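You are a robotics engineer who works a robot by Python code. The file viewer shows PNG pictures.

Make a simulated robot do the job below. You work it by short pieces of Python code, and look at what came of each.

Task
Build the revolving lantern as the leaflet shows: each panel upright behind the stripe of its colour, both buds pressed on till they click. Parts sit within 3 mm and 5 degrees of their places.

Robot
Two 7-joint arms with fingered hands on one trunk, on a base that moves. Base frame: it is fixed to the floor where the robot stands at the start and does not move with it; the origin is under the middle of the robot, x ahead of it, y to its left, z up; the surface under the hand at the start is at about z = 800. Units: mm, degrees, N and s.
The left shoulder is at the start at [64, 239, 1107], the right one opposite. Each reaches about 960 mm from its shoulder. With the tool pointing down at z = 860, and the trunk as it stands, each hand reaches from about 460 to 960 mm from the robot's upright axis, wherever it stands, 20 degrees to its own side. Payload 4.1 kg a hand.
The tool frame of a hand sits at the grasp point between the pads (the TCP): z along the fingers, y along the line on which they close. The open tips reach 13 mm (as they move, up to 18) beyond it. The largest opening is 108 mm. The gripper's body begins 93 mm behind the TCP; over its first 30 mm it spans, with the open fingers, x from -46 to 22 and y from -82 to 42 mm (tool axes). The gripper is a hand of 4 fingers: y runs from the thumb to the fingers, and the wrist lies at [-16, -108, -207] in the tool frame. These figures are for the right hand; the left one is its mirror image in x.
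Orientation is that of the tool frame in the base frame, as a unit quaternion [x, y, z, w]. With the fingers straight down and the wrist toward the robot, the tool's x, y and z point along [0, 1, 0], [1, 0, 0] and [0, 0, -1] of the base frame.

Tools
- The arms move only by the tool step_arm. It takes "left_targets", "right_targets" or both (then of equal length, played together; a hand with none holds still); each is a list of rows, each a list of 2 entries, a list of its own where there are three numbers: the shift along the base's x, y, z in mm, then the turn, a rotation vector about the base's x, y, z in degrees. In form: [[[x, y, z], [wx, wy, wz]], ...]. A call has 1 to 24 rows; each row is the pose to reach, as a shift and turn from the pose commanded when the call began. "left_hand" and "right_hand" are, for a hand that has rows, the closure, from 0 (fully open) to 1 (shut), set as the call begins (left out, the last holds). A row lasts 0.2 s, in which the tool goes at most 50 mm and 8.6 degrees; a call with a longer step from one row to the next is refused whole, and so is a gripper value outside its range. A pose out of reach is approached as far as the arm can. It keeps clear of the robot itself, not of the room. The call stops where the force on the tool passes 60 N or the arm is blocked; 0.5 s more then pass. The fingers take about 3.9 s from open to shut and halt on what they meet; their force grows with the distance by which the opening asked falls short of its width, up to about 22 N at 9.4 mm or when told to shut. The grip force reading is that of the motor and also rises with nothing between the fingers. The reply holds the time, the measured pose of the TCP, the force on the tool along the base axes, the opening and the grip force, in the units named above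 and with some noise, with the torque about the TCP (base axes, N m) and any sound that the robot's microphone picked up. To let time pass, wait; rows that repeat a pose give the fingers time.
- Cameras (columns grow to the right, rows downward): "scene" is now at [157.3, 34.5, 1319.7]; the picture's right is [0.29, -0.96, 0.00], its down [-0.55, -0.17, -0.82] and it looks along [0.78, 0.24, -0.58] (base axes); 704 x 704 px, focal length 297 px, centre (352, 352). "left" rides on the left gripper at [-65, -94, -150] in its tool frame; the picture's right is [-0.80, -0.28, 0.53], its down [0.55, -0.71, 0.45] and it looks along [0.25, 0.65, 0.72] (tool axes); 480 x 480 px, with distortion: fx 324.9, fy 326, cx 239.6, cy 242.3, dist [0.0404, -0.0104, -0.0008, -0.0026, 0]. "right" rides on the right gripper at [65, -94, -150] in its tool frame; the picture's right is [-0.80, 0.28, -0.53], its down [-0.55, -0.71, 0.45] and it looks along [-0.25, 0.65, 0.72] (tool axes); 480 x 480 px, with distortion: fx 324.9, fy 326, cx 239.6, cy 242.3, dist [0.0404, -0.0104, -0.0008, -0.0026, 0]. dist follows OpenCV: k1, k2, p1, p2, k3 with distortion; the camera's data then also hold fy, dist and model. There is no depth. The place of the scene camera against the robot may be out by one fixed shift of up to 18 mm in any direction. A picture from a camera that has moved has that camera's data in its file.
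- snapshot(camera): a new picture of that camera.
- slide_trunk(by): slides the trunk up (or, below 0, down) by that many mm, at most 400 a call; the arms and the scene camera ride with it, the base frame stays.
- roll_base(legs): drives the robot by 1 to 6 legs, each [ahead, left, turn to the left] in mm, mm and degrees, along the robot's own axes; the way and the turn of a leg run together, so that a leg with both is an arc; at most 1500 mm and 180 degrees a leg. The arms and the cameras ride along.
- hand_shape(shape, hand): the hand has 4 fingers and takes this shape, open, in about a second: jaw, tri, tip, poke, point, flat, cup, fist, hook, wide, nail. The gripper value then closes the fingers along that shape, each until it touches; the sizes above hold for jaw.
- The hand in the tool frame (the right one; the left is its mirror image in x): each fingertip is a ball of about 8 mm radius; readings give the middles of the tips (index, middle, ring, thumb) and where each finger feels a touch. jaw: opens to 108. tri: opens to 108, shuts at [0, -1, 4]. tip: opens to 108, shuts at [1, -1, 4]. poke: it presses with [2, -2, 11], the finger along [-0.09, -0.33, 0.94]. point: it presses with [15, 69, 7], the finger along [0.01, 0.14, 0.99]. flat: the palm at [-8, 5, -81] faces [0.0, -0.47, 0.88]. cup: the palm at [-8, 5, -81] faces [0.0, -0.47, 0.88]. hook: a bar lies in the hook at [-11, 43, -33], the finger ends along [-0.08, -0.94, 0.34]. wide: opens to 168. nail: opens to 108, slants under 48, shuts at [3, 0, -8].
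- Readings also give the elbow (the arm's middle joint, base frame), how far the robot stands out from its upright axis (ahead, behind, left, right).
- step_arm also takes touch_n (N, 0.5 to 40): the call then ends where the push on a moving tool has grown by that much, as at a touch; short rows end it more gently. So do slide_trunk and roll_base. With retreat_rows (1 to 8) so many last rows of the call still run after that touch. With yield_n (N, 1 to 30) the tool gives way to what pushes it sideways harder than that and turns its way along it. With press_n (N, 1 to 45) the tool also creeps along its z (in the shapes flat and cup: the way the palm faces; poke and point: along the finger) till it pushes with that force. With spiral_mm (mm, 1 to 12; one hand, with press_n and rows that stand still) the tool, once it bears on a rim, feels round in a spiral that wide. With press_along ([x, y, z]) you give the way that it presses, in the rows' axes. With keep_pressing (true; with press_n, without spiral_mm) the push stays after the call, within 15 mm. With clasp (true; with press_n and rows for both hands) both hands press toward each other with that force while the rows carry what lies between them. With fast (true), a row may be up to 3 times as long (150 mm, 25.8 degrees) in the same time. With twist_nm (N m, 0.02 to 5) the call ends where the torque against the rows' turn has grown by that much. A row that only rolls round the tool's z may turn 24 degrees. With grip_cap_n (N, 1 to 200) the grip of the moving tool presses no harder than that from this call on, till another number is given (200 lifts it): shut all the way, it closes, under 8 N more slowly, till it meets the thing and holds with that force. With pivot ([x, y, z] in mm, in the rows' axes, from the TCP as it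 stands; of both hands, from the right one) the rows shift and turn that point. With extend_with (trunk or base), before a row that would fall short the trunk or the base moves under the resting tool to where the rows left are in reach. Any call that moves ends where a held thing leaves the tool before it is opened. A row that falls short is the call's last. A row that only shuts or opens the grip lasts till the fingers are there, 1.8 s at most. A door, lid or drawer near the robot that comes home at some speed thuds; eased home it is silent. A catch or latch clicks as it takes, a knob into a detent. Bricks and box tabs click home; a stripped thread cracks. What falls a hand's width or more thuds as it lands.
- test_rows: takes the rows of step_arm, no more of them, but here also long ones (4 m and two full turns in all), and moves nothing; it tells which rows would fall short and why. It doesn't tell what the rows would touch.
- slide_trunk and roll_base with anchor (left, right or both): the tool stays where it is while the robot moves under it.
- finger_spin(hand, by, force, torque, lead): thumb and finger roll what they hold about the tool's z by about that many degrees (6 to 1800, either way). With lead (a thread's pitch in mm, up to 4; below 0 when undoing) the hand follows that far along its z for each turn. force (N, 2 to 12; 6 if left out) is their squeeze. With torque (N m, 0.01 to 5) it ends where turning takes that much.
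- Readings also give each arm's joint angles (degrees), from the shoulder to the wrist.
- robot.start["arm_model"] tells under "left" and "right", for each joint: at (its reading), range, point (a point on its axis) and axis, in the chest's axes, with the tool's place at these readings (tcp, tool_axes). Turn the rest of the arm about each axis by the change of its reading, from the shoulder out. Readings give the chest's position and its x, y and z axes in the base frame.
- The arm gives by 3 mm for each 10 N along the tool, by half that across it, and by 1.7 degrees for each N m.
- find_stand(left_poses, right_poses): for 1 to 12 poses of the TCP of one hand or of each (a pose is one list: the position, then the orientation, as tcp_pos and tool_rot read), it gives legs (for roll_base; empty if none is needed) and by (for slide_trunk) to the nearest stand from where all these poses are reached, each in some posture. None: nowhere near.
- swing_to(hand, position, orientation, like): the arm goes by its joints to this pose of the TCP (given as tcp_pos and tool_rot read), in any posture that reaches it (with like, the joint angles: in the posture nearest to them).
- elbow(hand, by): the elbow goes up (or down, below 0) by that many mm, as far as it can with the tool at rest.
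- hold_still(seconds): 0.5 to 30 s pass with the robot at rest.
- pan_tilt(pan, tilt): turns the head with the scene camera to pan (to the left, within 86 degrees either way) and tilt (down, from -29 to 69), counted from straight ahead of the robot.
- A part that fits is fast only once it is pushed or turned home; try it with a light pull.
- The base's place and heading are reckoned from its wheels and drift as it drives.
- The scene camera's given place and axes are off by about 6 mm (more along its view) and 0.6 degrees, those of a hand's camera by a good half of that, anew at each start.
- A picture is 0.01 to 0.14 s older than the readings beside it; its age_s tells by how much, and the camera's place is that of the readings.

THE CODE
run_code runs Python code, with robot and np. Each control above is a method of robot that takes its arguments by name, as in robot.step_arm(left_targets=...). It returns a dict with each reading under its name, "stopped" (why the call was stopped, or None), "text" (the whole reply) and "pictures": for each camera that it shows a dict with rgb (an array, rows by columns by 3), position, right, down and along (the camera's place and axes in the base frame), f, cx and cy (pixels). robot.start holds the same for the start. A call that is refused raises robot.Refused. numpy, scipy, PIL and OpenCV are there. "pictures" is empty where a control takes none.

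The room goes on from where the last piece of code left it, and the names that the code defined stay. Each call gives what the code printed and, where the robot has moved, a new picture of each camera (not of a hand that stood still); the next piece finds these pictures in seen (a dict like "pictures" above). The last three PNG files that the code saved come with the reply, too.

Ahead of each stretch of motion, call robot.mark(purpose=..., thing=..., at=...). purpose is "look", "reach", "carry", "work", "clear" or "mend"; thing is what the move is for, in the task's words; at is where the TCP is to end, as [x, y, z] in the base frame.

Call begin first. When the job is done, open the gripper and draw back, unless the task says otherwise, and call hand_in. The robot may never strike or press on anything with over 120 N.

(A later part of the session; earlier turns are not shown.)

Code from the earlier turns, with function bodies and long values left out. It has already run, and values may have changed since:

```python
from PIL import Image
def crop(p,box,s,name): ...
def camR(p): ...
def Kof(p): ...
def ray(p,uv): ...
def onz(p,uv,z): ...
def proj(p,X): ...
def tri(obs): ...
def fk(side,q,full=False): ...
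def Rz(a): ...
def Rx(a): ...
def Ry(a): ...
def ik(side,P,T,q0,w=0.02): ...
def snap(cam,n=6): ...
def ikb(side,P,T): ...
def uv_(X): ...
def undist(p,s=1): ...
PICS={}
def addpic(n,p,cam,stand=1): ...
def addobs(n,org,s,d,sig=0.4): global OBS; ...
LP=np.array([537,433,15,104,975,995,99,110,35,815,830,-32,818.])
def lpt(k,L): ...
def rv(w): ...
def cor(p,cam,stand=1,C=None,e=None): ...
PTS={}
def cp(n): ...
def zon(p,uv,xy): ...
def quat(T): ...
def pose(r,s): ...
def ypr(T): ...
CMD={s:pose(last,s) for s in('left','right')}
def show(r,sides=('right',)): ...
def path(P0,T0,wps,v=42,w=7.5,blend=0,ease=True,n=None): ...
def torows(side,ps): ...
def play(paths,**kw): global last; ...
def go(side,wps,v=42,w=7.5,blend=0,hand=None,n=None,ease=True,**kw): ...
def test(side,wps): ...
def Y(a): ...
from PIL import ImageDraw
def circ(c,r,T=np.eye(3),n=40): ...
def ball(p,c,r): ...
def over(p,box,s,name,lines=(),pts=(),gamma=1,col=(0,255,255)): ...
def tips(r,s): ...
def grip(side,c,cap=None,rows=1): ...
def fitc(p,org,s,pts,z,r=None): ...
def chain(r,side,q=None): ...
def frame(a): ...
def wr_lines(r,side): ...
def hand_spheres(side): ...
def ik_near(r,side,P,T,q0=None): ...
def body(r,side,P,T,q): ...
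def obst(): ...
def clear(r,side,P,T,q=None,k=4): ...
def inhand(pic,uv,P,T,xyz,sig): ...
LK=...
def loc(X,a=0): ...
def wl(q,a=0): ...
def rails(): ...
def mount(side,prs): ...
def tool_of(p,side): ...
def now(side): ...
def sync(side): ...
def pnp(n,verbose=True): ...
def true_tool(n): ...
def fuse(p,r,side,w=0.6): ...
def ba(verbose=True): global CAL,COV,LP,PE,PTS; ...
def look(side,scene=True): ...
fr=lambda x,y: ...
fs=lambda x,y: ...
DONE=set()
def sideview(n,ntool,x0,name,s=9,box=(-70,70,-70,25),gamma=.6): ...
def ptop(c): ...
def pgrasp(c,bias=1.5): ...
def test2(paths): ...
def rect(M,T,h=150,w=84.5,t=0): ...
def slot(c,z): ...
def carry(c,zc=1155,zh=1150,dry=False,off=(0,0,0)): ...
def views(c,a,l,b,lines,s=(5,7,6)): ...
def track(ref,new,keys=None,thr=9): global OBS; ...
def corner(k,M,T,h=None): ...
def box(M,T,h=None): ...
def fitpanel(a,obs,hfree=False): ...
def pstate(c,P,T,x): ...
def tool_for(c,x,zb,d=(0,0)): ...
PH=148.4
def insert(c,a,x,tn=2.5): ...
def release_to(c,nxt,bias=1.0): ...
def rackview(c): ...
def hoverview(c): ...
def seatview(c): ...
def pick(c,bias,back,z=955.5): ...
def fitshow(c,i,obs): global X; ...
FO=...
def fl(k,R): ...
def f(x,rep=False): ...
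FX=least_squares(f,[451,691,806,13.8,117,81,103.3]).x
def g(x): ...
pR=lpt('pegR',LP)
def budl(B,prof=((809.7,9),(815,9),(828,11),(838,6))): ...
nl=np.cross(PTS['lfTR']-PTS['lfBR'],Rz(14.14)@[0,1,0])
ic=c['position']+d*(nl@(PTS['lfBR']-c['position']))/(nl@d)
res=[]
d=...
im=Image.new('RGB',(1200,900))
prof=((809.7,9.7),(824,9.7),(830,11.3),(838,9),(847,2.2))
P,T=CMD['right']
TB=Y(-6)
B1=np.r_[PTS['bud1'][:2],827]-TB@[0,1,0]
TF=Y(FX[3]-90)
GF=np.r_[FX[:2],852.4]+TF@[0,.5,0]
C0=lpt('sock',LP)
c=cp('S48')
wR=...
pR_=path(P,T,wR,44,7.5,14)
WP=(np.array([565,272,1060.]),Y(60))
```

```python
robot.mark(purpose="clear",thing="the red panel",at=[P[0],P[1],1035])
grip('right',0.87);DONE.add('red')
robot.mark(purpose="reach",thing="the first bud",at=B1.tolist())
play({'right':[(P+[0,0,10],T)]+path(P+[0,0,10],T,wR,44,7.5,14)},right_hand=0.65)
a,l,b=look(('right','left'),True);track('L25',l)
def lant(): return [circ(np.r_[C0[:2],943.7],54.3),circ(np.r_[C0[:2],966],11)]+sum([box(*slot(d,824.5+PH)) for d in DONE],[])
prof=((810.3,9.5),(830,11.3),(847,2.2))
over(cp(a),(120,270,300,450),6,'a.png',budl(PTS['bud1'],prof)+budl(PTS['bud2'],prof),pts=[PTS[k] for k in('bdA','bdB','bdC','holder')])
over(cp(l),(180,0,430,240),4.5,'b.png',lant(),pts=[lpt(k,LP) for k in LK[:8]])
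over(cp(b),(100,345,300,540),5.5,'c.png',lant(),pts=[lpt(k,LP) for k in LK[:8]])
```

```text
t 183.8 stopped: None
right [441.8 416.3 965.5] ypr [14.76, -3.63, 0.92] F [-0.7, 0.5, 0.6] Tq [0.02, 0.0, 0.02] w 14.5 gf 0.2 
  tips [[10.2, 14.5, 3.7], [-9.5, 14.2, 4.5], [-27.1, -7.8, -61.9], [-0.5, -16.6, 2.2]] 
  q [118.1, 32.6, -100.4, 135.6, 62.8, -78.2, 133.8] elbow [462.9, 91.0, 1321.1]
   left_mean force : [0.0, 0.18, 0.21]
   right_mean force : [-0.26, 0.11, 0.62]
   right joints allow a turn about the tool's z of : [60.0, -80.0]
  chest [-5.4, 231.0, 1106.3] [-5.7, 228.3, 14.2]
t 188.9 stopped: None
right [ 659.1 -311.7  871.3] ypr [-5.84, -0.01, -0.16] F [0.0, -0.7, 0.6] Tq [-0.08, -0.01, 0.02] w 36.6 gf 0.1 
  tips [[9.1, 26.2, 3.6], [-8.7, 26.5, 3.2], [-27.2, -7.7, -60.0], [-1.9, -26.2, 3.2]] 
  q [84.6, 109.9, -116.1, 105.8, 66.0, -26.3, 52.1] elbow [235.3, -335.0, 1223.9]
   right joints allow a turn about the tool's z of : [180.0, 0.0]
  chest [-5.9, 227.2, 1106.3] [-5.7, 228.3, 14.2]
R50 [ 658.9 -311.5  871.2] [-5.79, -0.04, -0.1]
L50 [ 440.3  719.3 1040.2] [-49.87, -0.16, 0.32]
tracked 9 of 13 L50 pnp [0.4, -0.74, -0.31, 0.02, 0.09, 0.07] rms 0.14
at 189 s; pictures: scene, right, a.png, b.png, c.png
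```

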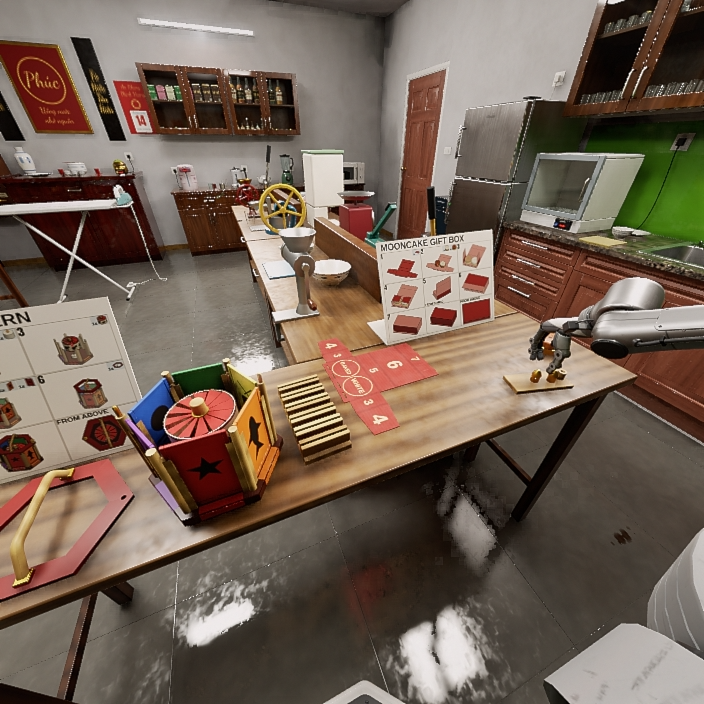

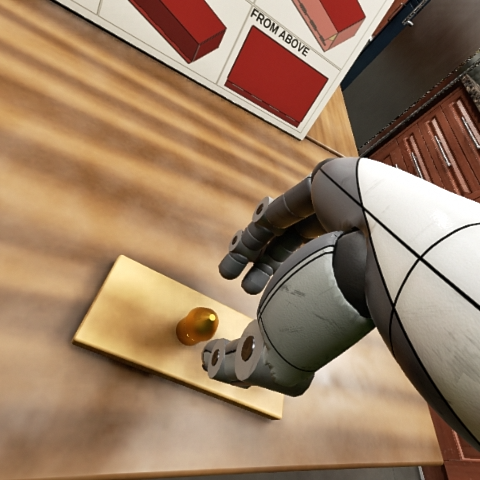

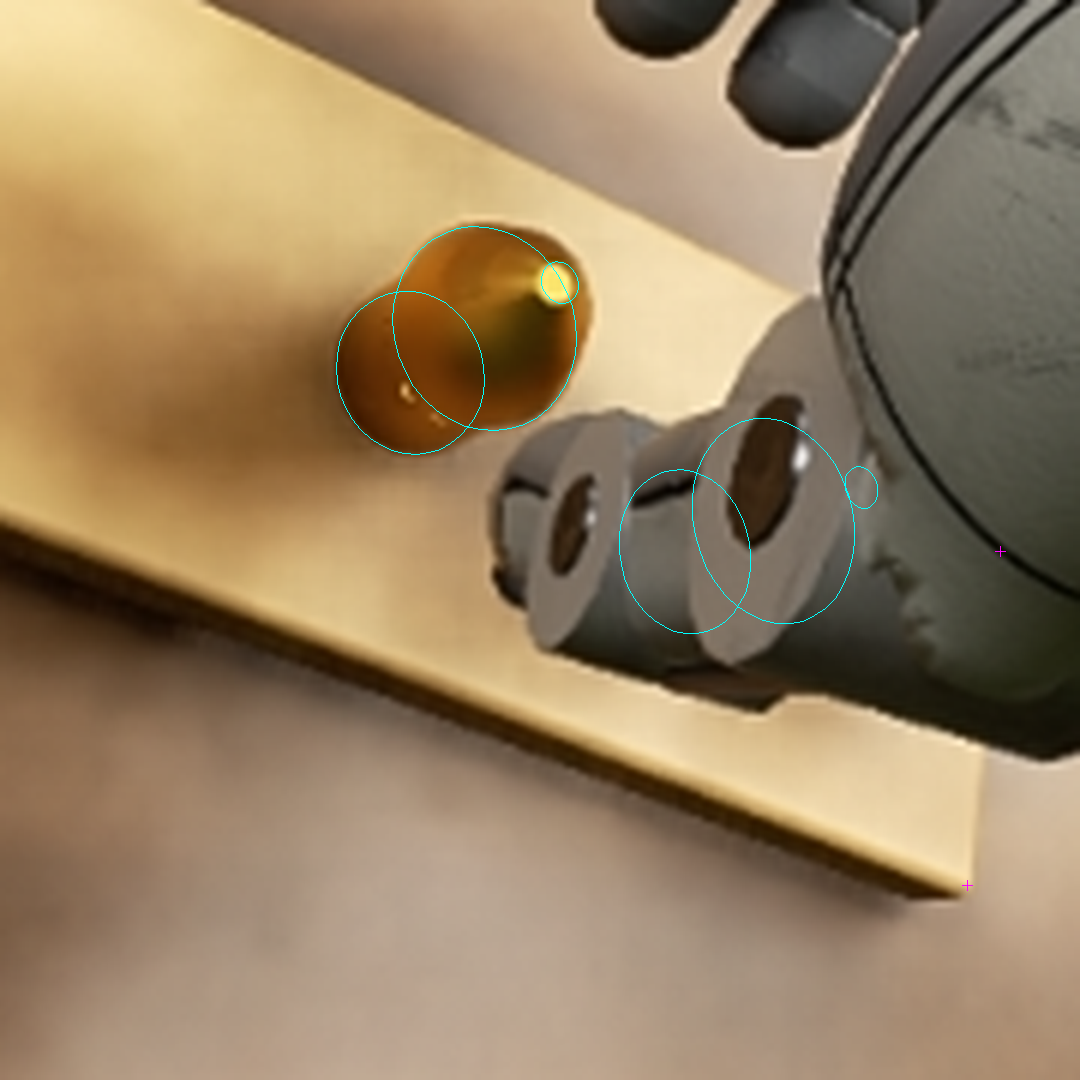

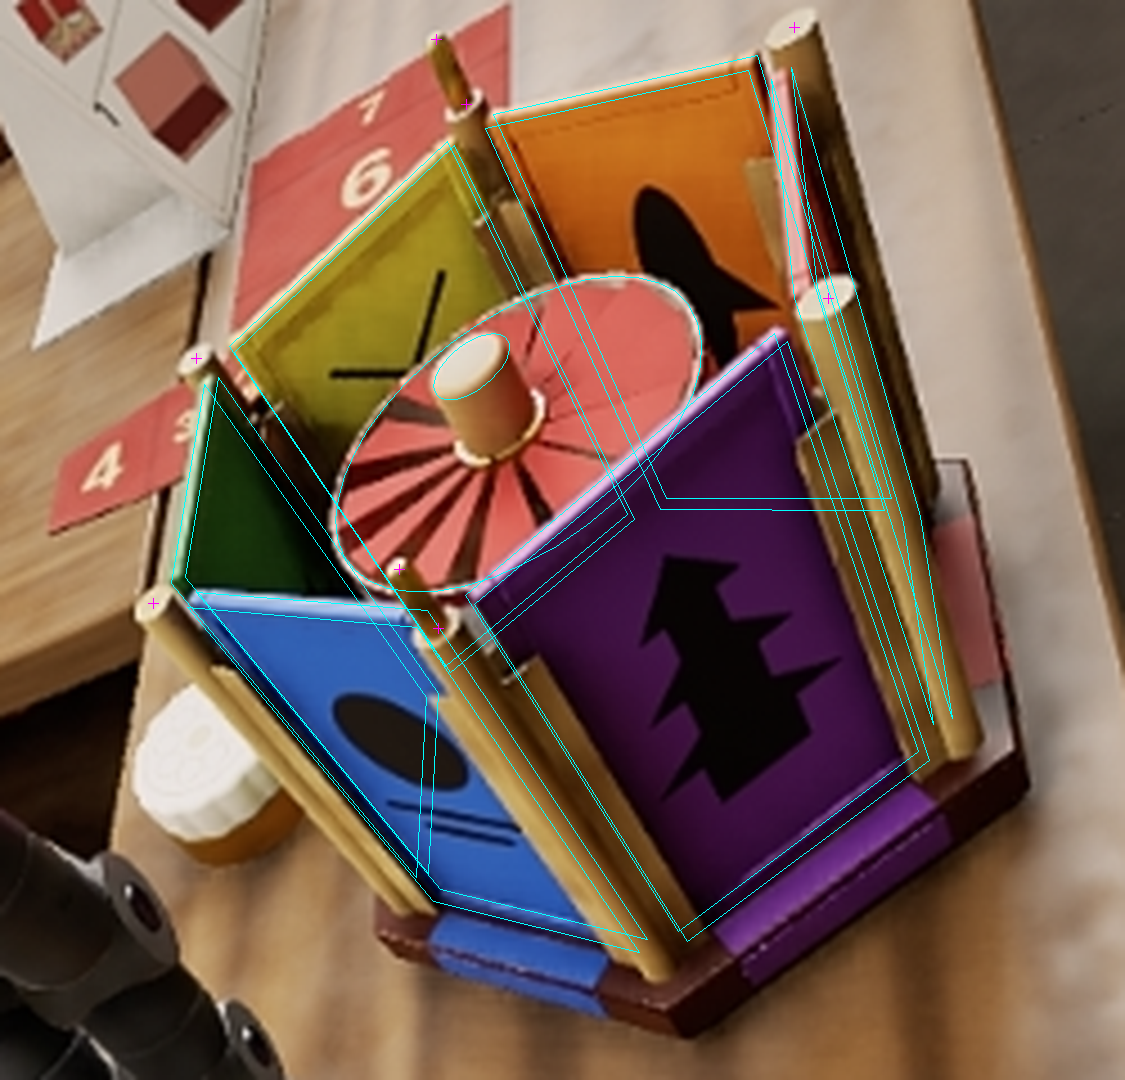

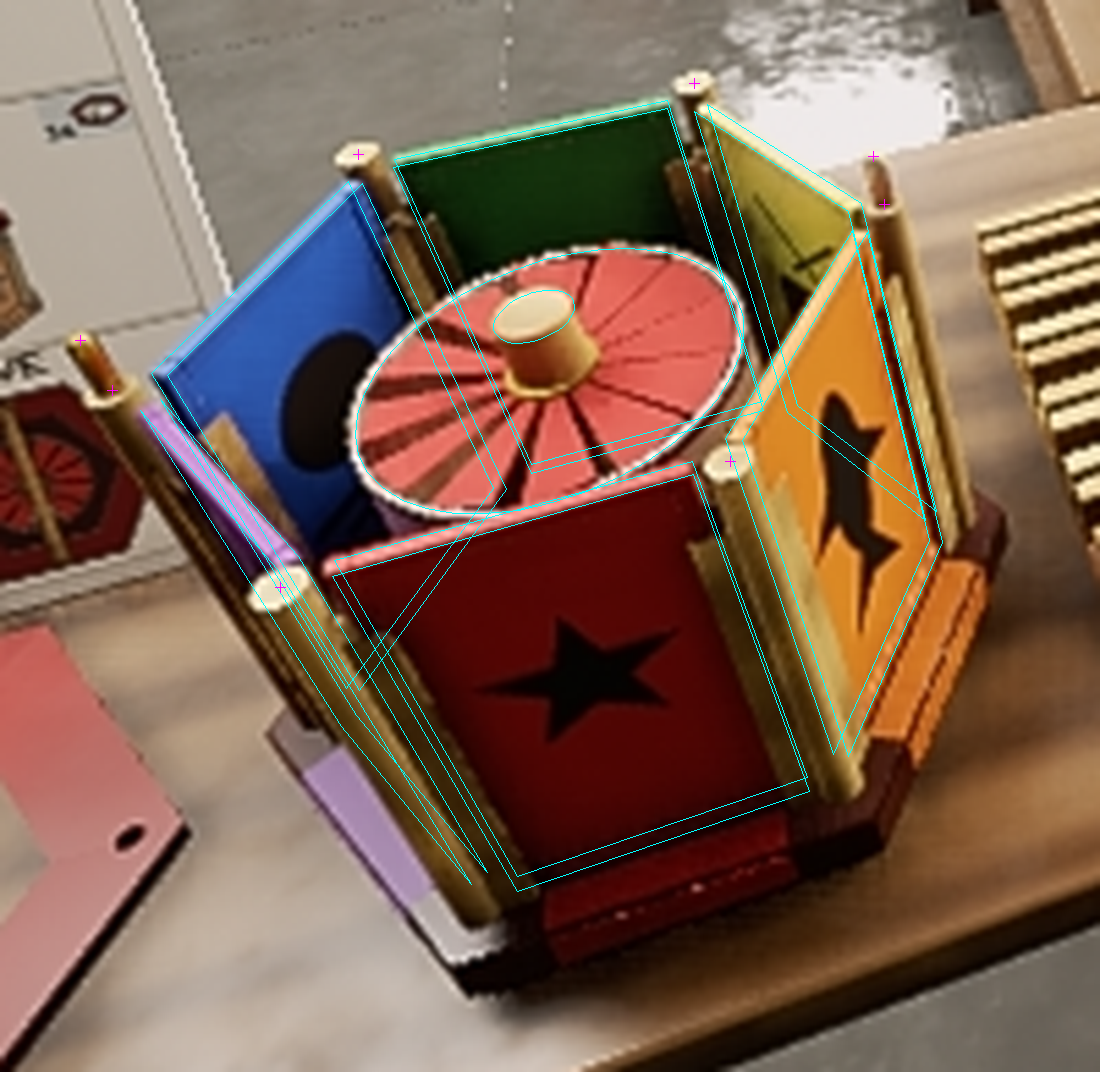

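```python
B1=np.r_[PTS['bud1'][:2],826.8]-TB@[-.2,1,0]
r=play({'right':path(*CMD['right'],[(B1+[0,0,28],TB),(B1,TB)],v=13)})
if not r['stopped'] and np.linalg.norm(r['right_contact_force'])<3:
    r=grip('right',1.0,18,2)
    a,=look('right',False);P,T=CMD['right']
    over(cp(a),(180,240,300,360),9,'a.png',budl(PTS['bud1'],prof),gamma=.8)
```

```text
t 191.0 stopped: None
right [ 658.7 -307.8  827.5] ypr [-6.32, -0.09, -0.08] F [0.2, -0.3, 0.2] Tq [-0.01, 0.02, -0.01] w 36.6 gf 0.0 
  tips [[9.1, 26.2, 3.6], [-8.7, 26.5, 3.2], [-27.2, -7.7, -60.0], [-1.9, -26.2, 3.2]] 
  q [78.1, 106.5, -118.1, 103.9, 52.2, -19.7, 66.7] elbow [254.9, -335.1, 1216.4]
   right joints allow a turn about the tool's z of : [180.0, 0.0]
  chest [-5.8, 227.2, 1106.2] [-5.7, 228.3, 14.2]
t 193.1 stopped: None
right [ 658.7 -307.8  827.4] ypr [-6.32, -0.08, 0.09] F [0.2, 0.4, 0.1] Tq [0.0, -0.01, 0.0] w 10.3 gf 13.4 
  tips [[8.4, 10.5, 4.1], [-8.6, 14.0, 4.4], [-27.8, -6.7, -67.5], [0.1, -14.3, 2.4]] 
  q [78.1, 106.5, -118.1, 103.9, 52.2, -19.7, 66.7] elbow [254.9, -335.1, 1216.4]
   left_mean force : [-0.07, -0.06, -0.04]
   right_mean force : [0.04, -0.25, 0.25]
   right_touch : [[6.1, 6.7, 3.9], [-7.4, 9.7, 4.0], None, [-1.4, -8.1, 2.6]]
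   right joints allow a turn about the tool's z of : [180.0, 0.0]
  chest [-5.8, 227.1, 1106.2] [-5.7, 228.3, 14.2]
R51 [ 658.1 -308.4  827.4] [-6.27, -0.06, 0.0]
at 193 s; pictures: scene, right, a.png
```

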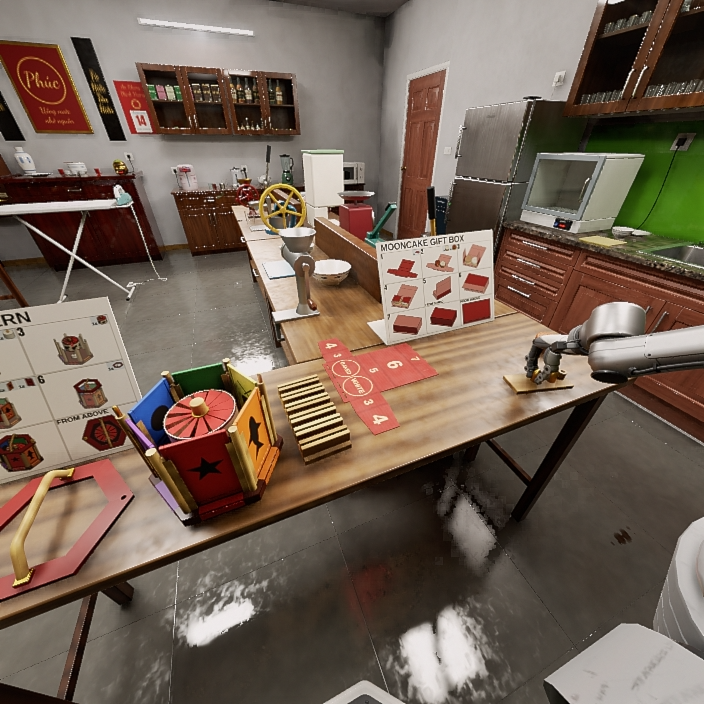

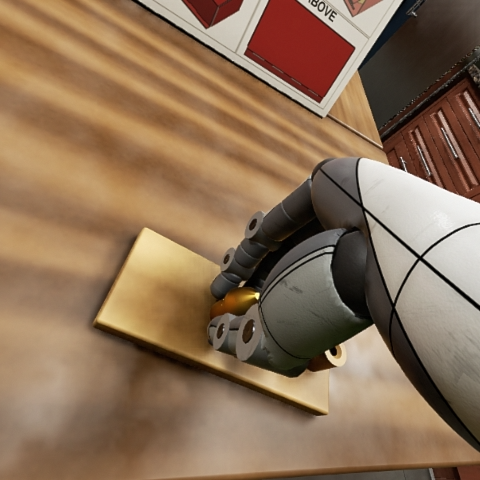

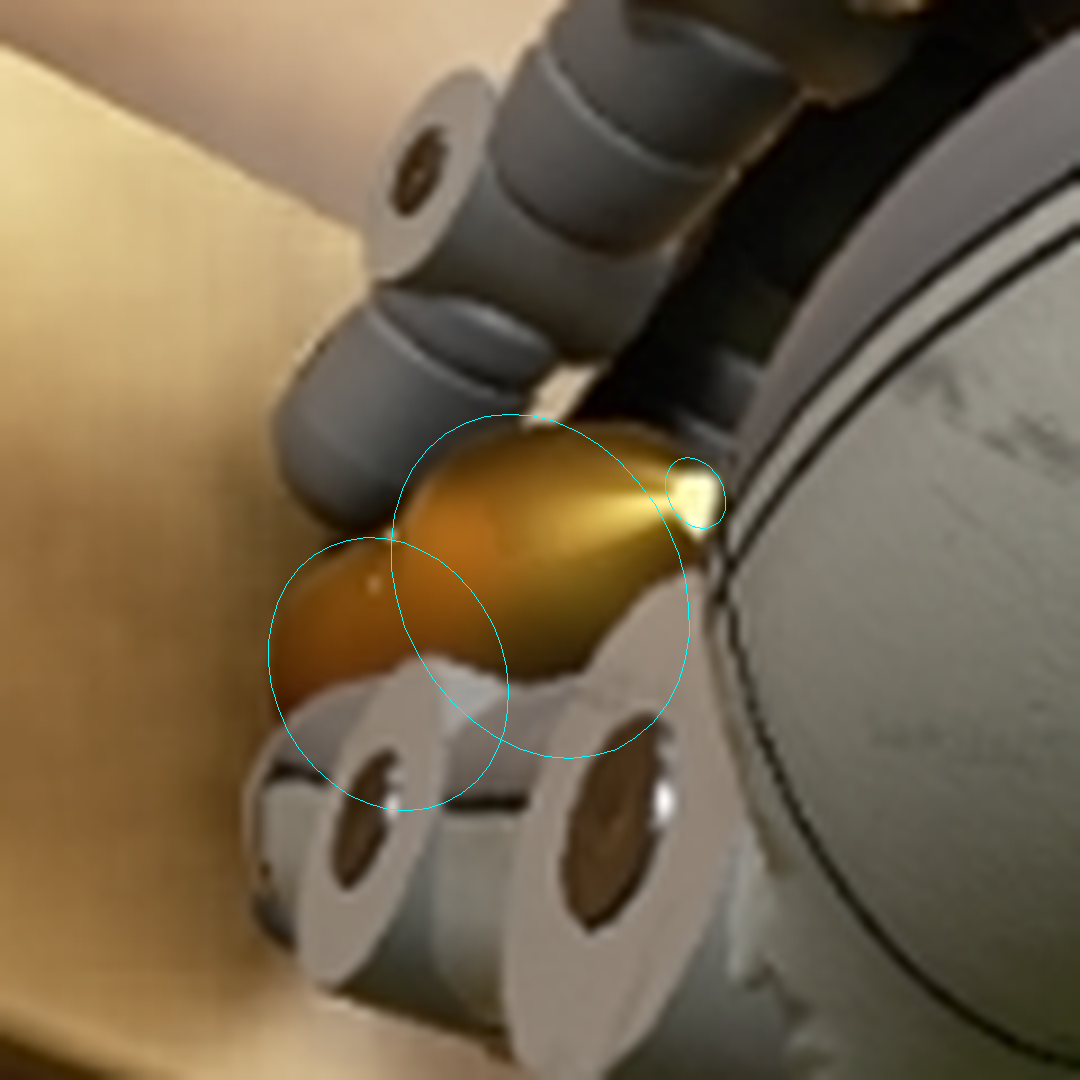

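```python
P,T=CMD['right'];print('bud bottom in tool',T.T@(np.r_[PTS['bud1'][:2],810.3]-P))
robot.mark(purpose="carry",thing="the first bud",at=WP[0].tolist())
ps=[(P+[0,0,z],T) for z in (6,18,38)]+path(P+[0,0,38],T,[(P+[0,0,75],T),(np.array([650,10,1010.]),Y(28)),WP],42,7.5,14)
play({'right':ps})
a,l,b=look(('right','left'),True);track('L25',l);P,T=CMD['right']
over(cp(a),(180,240,300,360),9,'a.png',gamma=.8)
over(cp(a),(0,20,260,330),4,'b.png',pts=[lpt(k,LP) for k in LK])
print({k:np.round((proj(cp(a),lpt(k,LP))[0]-(0,20))*4).tolist() for k in LK})
over(cp(l),(255,235,480,475),4,'c.png',pts=[FX[:3]+Rz(FX[3])@fl(k,FX[4:7]) for k in FO['L46'][2]])
```

```text
bud bottom in tool [-1.6  1.8 17.1]
t 198.4 stopped: None
right [ 563.6  270.2 1058.7] ypr [60.2, -0.19, 0.17] F [0.4, -0.9, 0.1] Tq [0.01, 0.0, -0.03] w 10.8 gf 11.6 
  tips [[9.6, 9.2, 4.1], [-9.0, 14.4, 3.8], [-27.6, -3.9, -71.1], [0.1, -14.3, 2.4]] 
  q [111.5, 71.3, -93.6, 128.8, 89.1, -45.0, 40.6] elbow [423.3, -162.2, 1305.4]
   right_touch : [[5.3, 7.8, 4.0], [-8.5, 8.7, 3.5], None, [-0.2, -8.3, 3.2]]
   right joints allow a turn about the tool's z of : [180.0, -200.0]
  chest [-5.5, 227.4, 1106.2] [-5.7, 228.3, 14.2]
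R52 [ 563.6  270.4 1058.7] [60.19, -0.17, 0.11]
L52 [ 440.2  721.  1040. ] [-49.81, -0.21, 0.28]
tracked 8 of 13 L52 pnp [0.34, -0.86, -0.64, -0.0, 0.11, 0.02] rms 0.12
{'P30': [769.0, 426.0], 'P90': [392.0, 211.0], 'P150': [-37.0, 297.0], 'P210': [51.0, 760.0], 'P270': [628.0, 965.0], 'P330': [893.0, 740.0], 'pegL': [409.0, 145.0], 'pegR': [662.0, 925.0], 'sock': [377.0, 829.0], 'ring': [245.0, 864.0], 'green_i+': [609.0, 759.0], 'green_i-': [663.0, 928.0], 'green_o+': [639.0, 758.0], 'green_o-': [694.0, 924.0], 'blue_i+': [349.0, 609.0], 'blue_i-': [547.0, 695.0], 'blue_o+': [361.0, 585.0], 'blue_o-': [555.0, 672.0], 'purple_i+': [31.0, 693.0], 'purple_i-': [244.0, 604.0], 'purple_o+': [-1.0, 662.0], 'purple_o-': [216.0, 577.0], 'red_i+': [11.0, 1009.0], 'red_i-': [-26.0, 778.0], 'red_o+': [-49.0, 1016.0], 'red_o-': [-83.0, 779.0], 'orange_i+': [377.0, 1167.0], 'orange_i-': [102.0, 1096.0], 'orange_o+': [362.0, 1208.0], 'orange_o-': [81.0, 1138.0], 'yellow_i+': [643.0, 1006.0], 'yellow_i-': [490.0, 1142.0], 'yellow_o+': [668.0, 1032.0], 'yellow_o-': [518.0, 1171.0]}
at 198 s; pictures: scene, right, a.png, b.png, c.png
```

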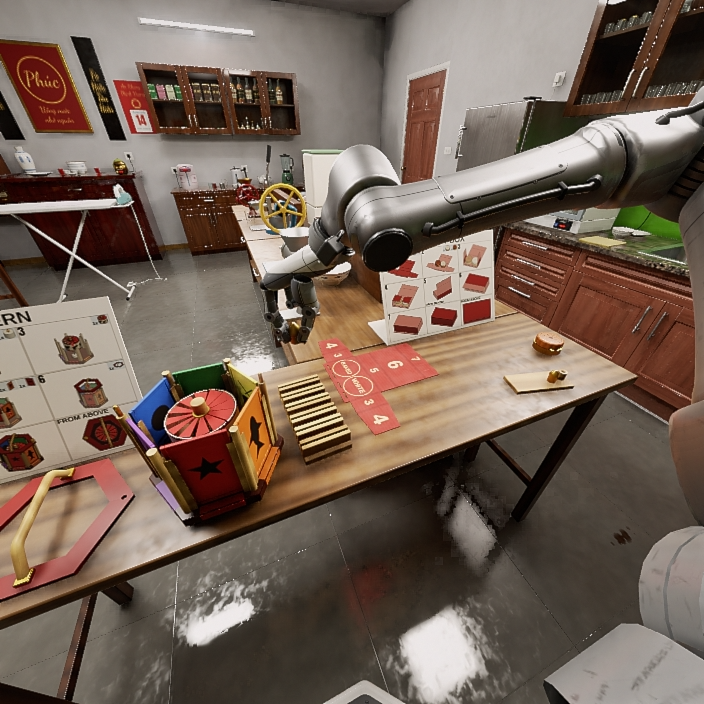

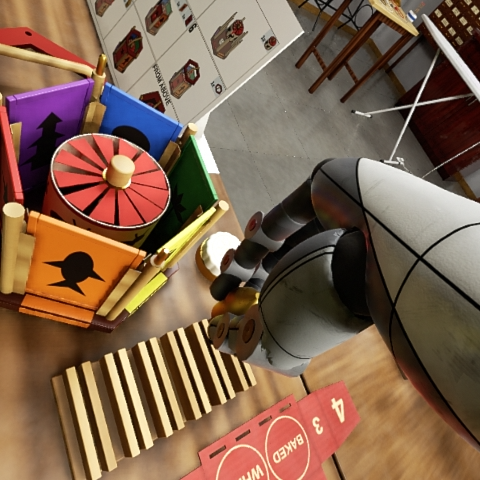

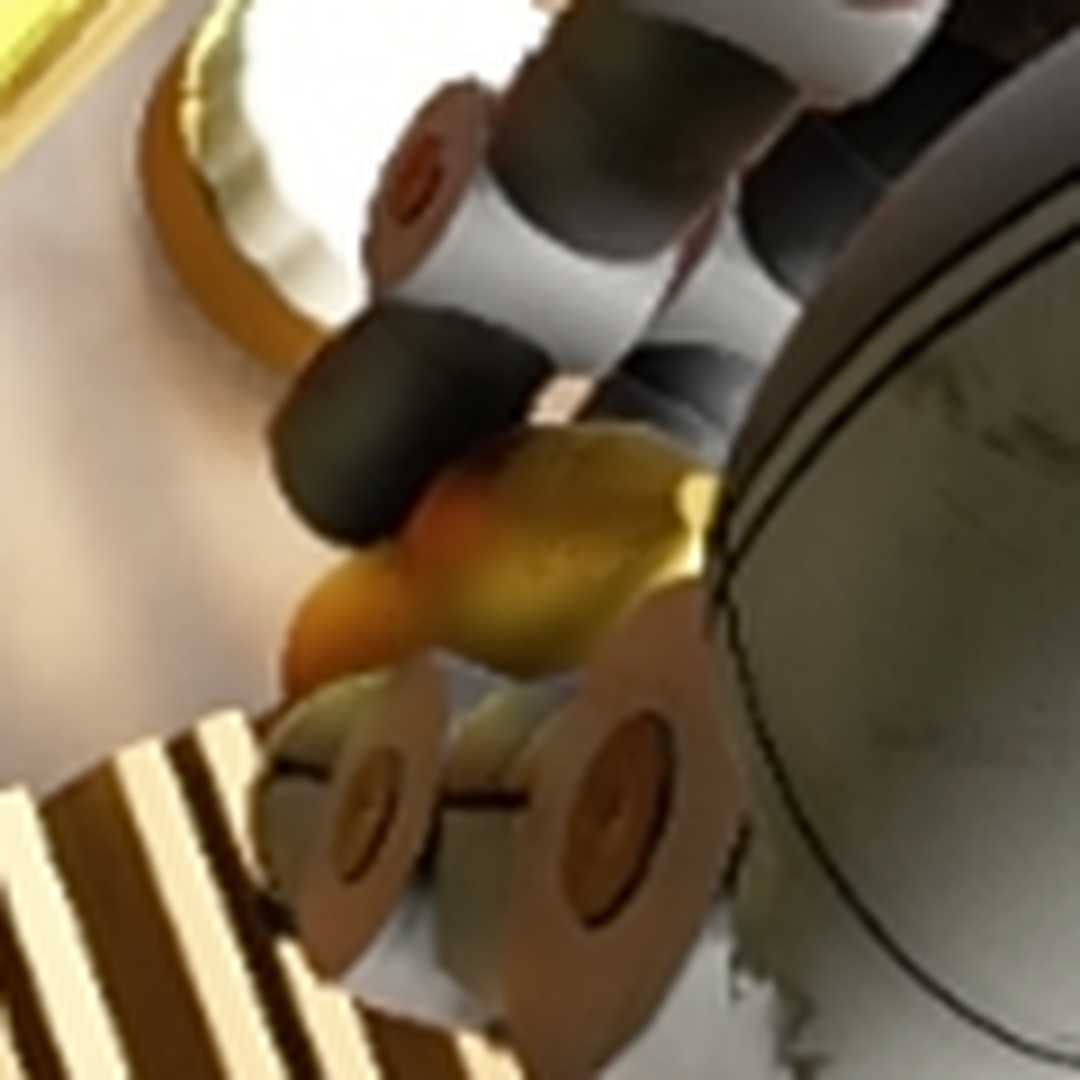

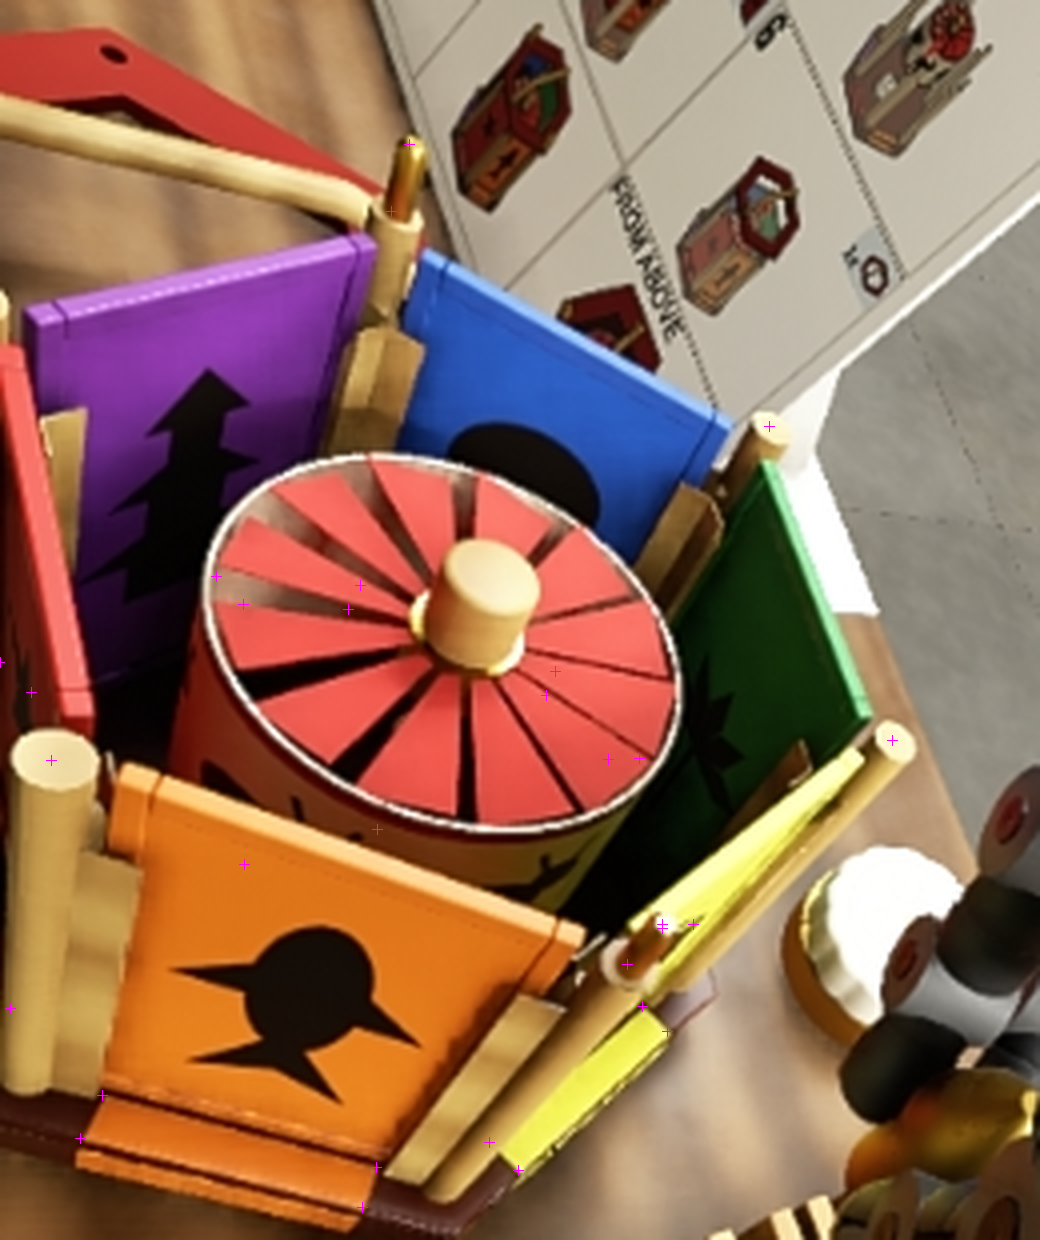

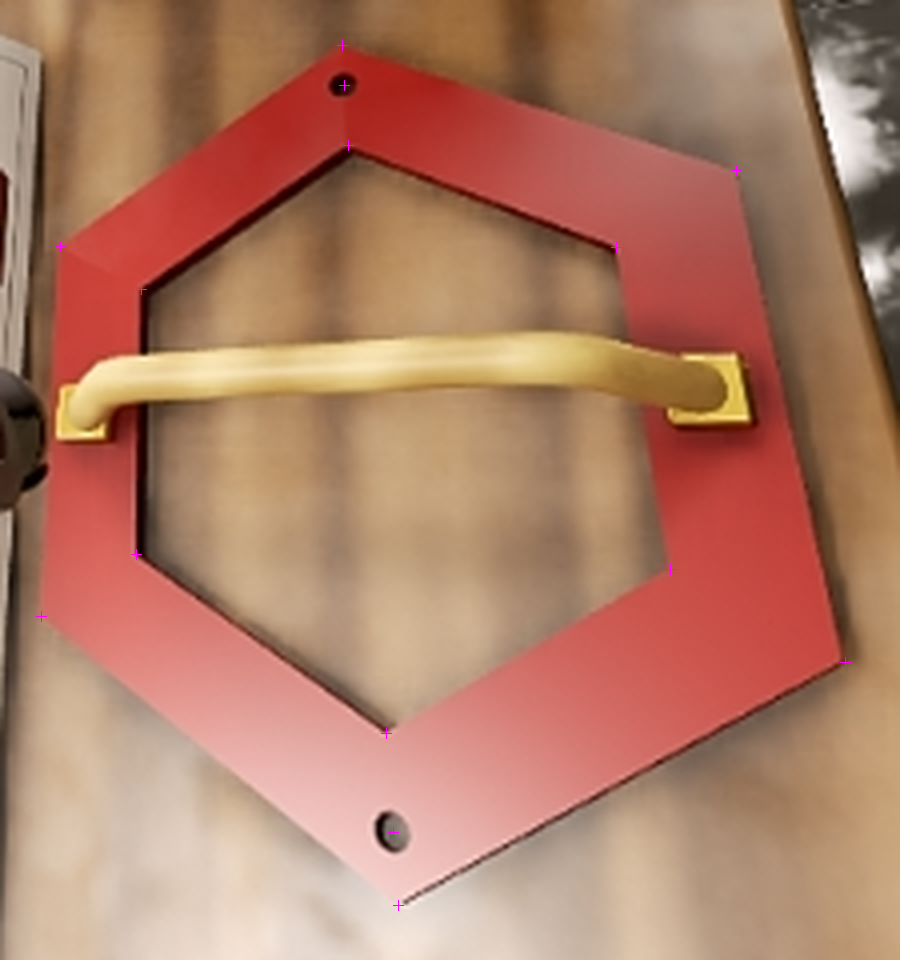

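```python
addobs('R52',(0,20),4,{'P30':(770,427),'P210':(53,759),'P330':(895,741),'orange_i-':(104,1097),'orange_i+':(379,1168),'P270':(629,964)});pnp('R52')
robot.mark(purpose="reach",thing="the top frame",at=GF.tolist())
pl=path(*CMD['left'],[(GF+[0,0,60],TF),(GF+[0,0,24],TF)],36,7.5,10)
play({'left':pl,'right':[CMD['right']]*len(pl)},grip_cap_n=6)
a,l,b=look(('right','left'),True)
FK=[t+str(x) for t in 'oi' for x in (30,90,150,210,270,330)]+['h90','h270']
def fpts(C,R): return [C+R@fl(k,FX[4:7]) for k in FK]
def flines(C,R):
    L=[[C+R@fl(t+str(x),FX[4:7]) for x in (30,90,150,210,270,330,30)] for t in 'oi']
    L+=[[C+R@(fl(k,FX[4:7])+4.5*np.array([np.cos(t),np.sin(t),0])) for t in np.linspace(0,6.3,30)] for k in('h90','h270')]
    L+=[[C+R@[x,0,42.3] for x in np.linspace(-50,50,5)]]
    return [np.array([p+(q-p)*t for p,q in zip(l_[:-1],l_[1:]) for t in np.linspace(0,1,4)]) for l_ in L]
over(cp(a),(180,240,300,360),9,'a.png',gamma=.8)
over(cp(l),(130,150,480,480),3.4,'b.png',flines(FX[:3],Rz(FX[3])))
```

```text
R52 pnp [0.05, -0.41, -0.54, 0.1, 0.04, 0.05] rms 0.13
t 200.1 stopped: None
left [449.  688.6 875.9] ypr [-75.86, -0.23, -0.03] F [-0.2, -0.2, 0.3] Tq [-0.05, 0.01, 0.0] w 34.7 gf 0.2 
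  tips [[-9.3, 25.2, 5.1], [8.5, 26.0, 5.2], [27.2, -7.8, -59.8], [1.8, -27.2, 3.1]] 
  q [35.0, 65.8, -18.5, 107.7, 106.8, -86.5, -49.2] elbow [102.8, 836.6, 1003.9]
right [ 563.7  270.1 1058.8] ypr [60.2, -0.19, 0.17] F [-0.5, 0.5, -0.1] Tq [-0.01, 0.01, 0.0] w 11.8 gf 5.9 
  tips [[10.7, 11.5, 4.1], [-9.9, 13.7, 3.6], [-27.2, -4.1, -70.1], [0.4, -15.0, 3.0]] 
  q [111.6, 71.3, -93.5, 128.9, 89.1, -45.1, 40.6] elbow [425.2, -163.2, 1305.4]
   right_touch : [[5.1, 7.3, 4.1], [-7.5, 8.5, 2.4], None, [-2.3, -9.0, 3.6]]
   left joints allow a turn about the tool's z of : [140.0, -190.0]
   right joints allow a turn about the tool's z of : [180.0, -200.0]
  chest [-5.3, 227.4, 1106.2] [-5.7, 228.3, 14.2]
R53 [ 563.7  270.3 1058.8] [60.18, -0.17, 0.1]
L53 [450.2 687.4 875.9] [-75.88, -0.23, 0.05]
at 200 s; pictures: scene, left, a.png, b.png
```

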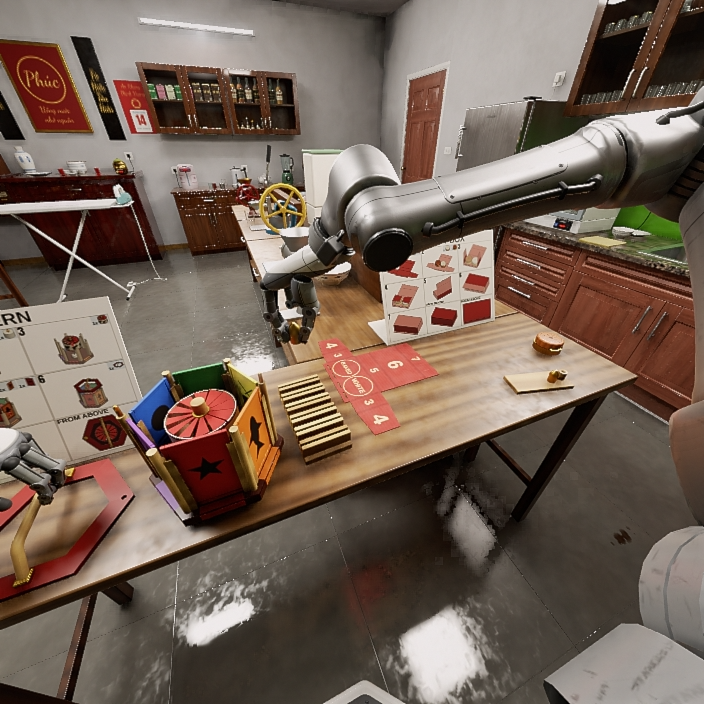

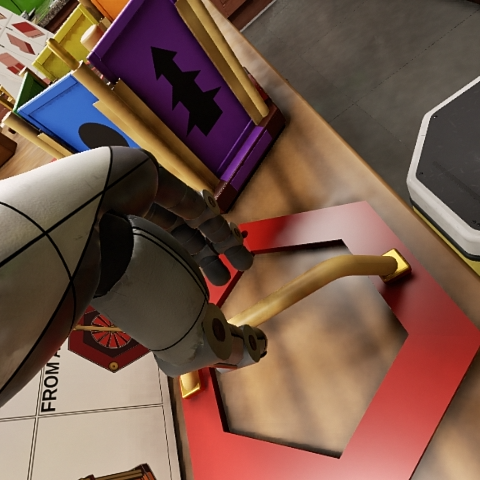

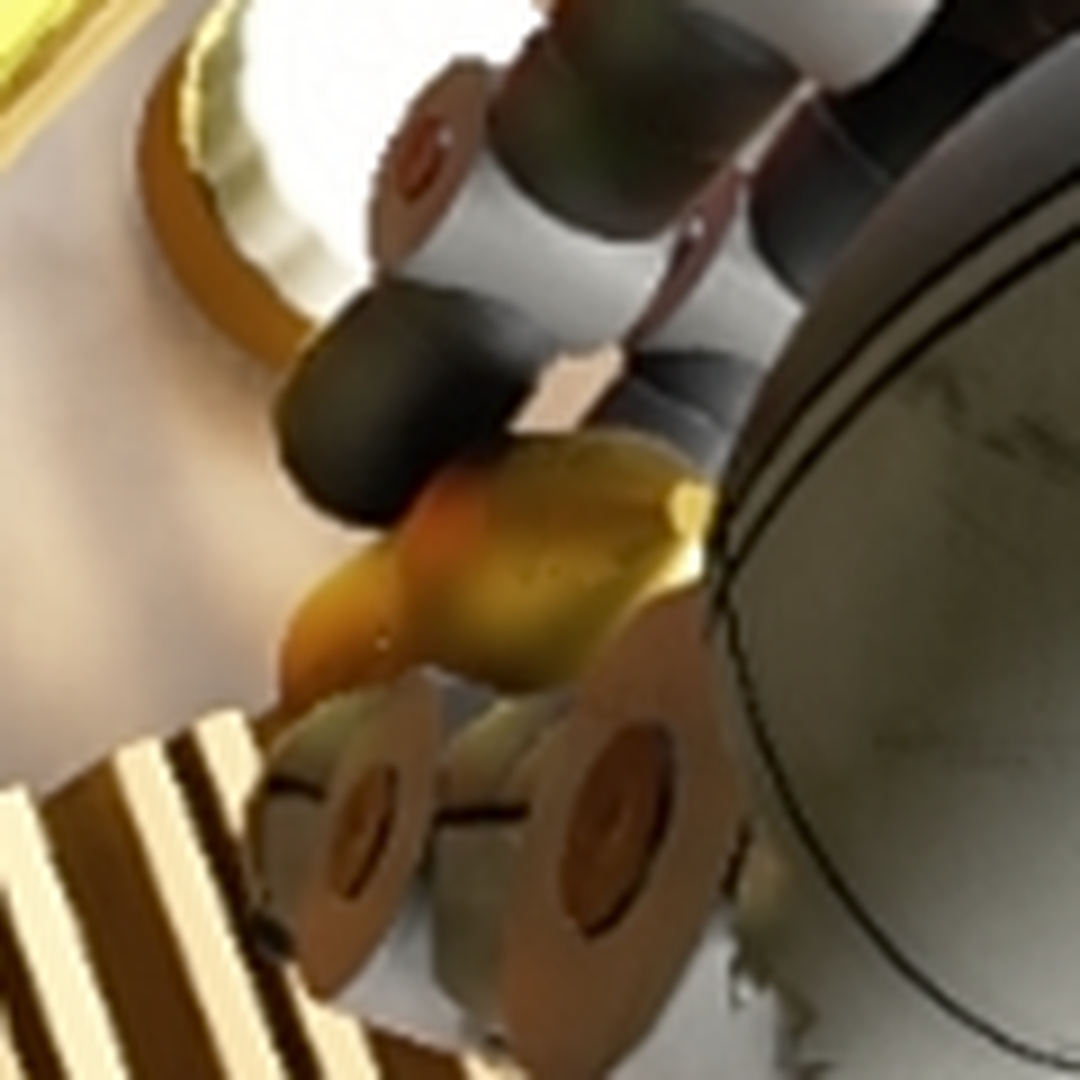

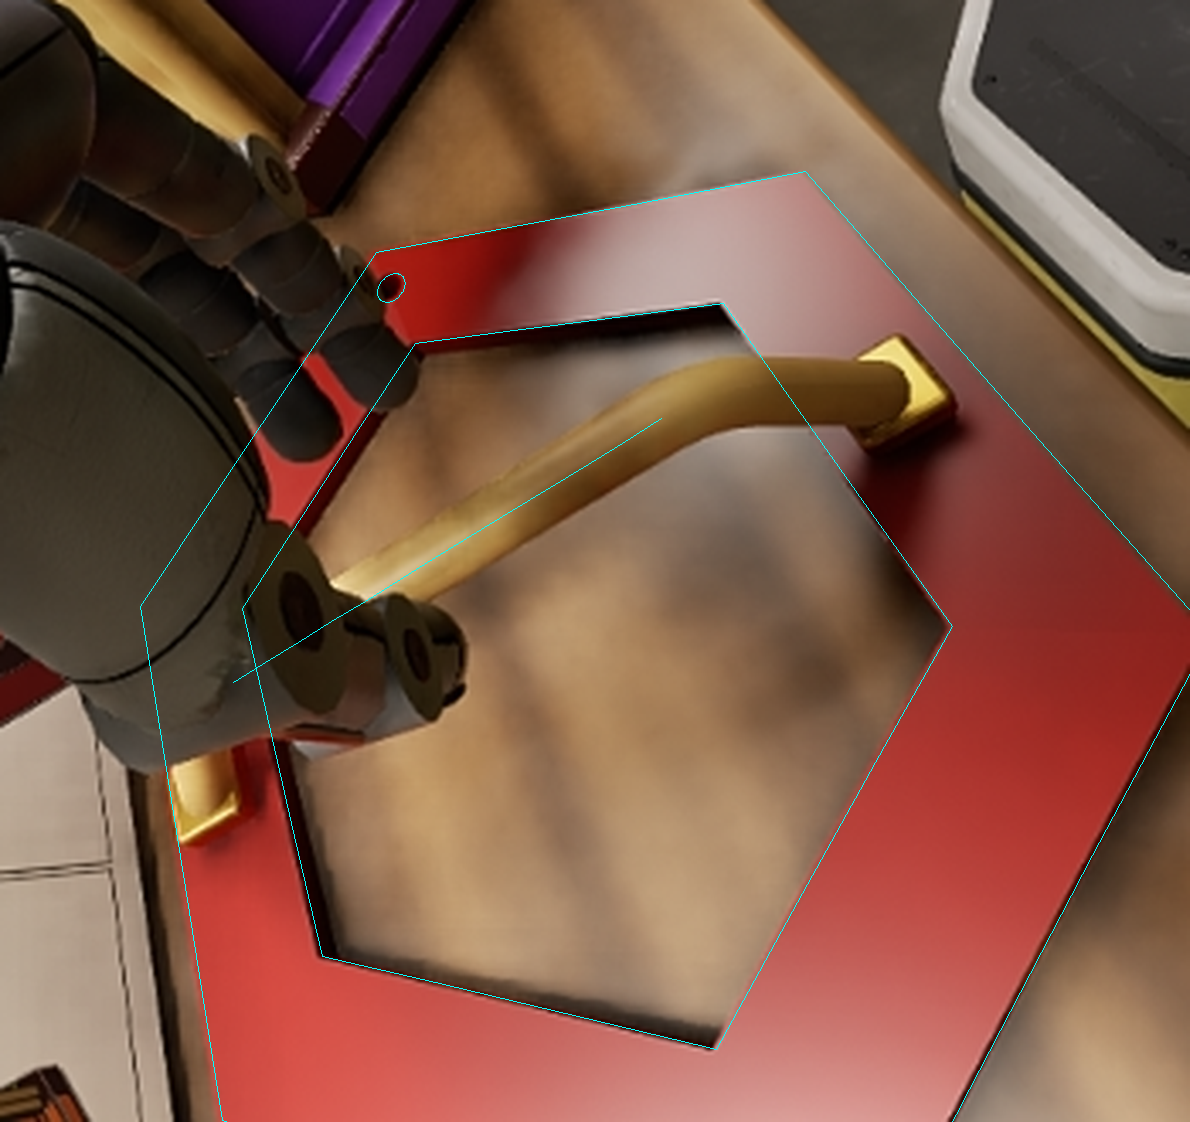

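```python
GF=np.r_[FX[:2],852.6]+TF@[0,.3,0]
r=play({'left':path(*CMD['left'],[(GF,TF)],v=11)},left_hand=0.75)
if not r['stopped'] and np.linalg.norm(r['left_contact_force'])<3:
    r=grip('left',1.0,12,2)
    l,=look('left',False);P,T=CMD['left'];print('frame in tool',T.T@(FX[:3]-P))
    over(cp(l),(130,150,480,480),3.4,'b.png',flines(FX[:3],Rz(FX[3])))
```

```text
t 201.4 stopped: None
left [449.7 690.2 851.7] ypr [-75.86, 0.23, 0.03] F [0.1, -0.7, -0.2] Tq [0.0, 0.02, -0.03] w 28.0 gf 0.0 
  tips [[-9.2, 21.8, 4.1], [8.6, 21.1, 3.9], [27.2, -7.8, -59.8], [1.8, -20.0, 1.9]] 
  q [33.6, 64.8, -19.6, 107.2, 104.6, -85.4, -50.7] elbow [98.8, 835.9, 994.7]
   right_touch : [[4.9, 7.7, 4.2], [-8.0, 9.1, 2.8], None, [-1.8, -8.5, 2.4]]
   left joints allow a turn about the tool's z of : [140.0, -190.0]
  chest [-5.2, 227.5, 1106.2] [-5.7, 228.3, 14.2]
t 204.0 stopped: None
left [448.3 689.2 853.3] ypr [-75.86, 0.33, 0.16] F [0.5, 0.9, 0.0] Tq [-0.02, -0.01, 0.01] w 9.2 gf 11.9 
  tips [[-9.4, 10.8, 5.1], [8.5, 10.0, 3.9], [26.7, -4.2, -71.3], [0.5, -13.9, 2.9]] 
  q [33.5, 64.9, -19.5, 107.5, 104.6, -85.3, -50.6] elbow [99.7, 834.0, 995.0]
   left_mean force : [0.11, -0.05, 0.2]
   left_touch : [[-8.7, 5.1, 3.7], [8.8, 5.0, 4.0], None, [-0.4, -8.3, 2.8]]
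   right_mean force : [-0.16, -0.09, -0.13]
   right_touch : [[4.6, 7.0, 4.4], [-8.2, 9.8, 3.0], None, [-2.0, -8.4, 2.8]]
   left joints allow a turn about the tool's z of : [140.0, -190.0]
  chest [-5.3, 227.5, 1106.2] [-5.7, 228.3, 14.2]
L54 [449.5 688.5 853.4] [-75.84, 0.25, 0.19]
frame in tool [ 0.7 -0.5 46.8]
at 204 s; pictures: scene, left, b.png
```

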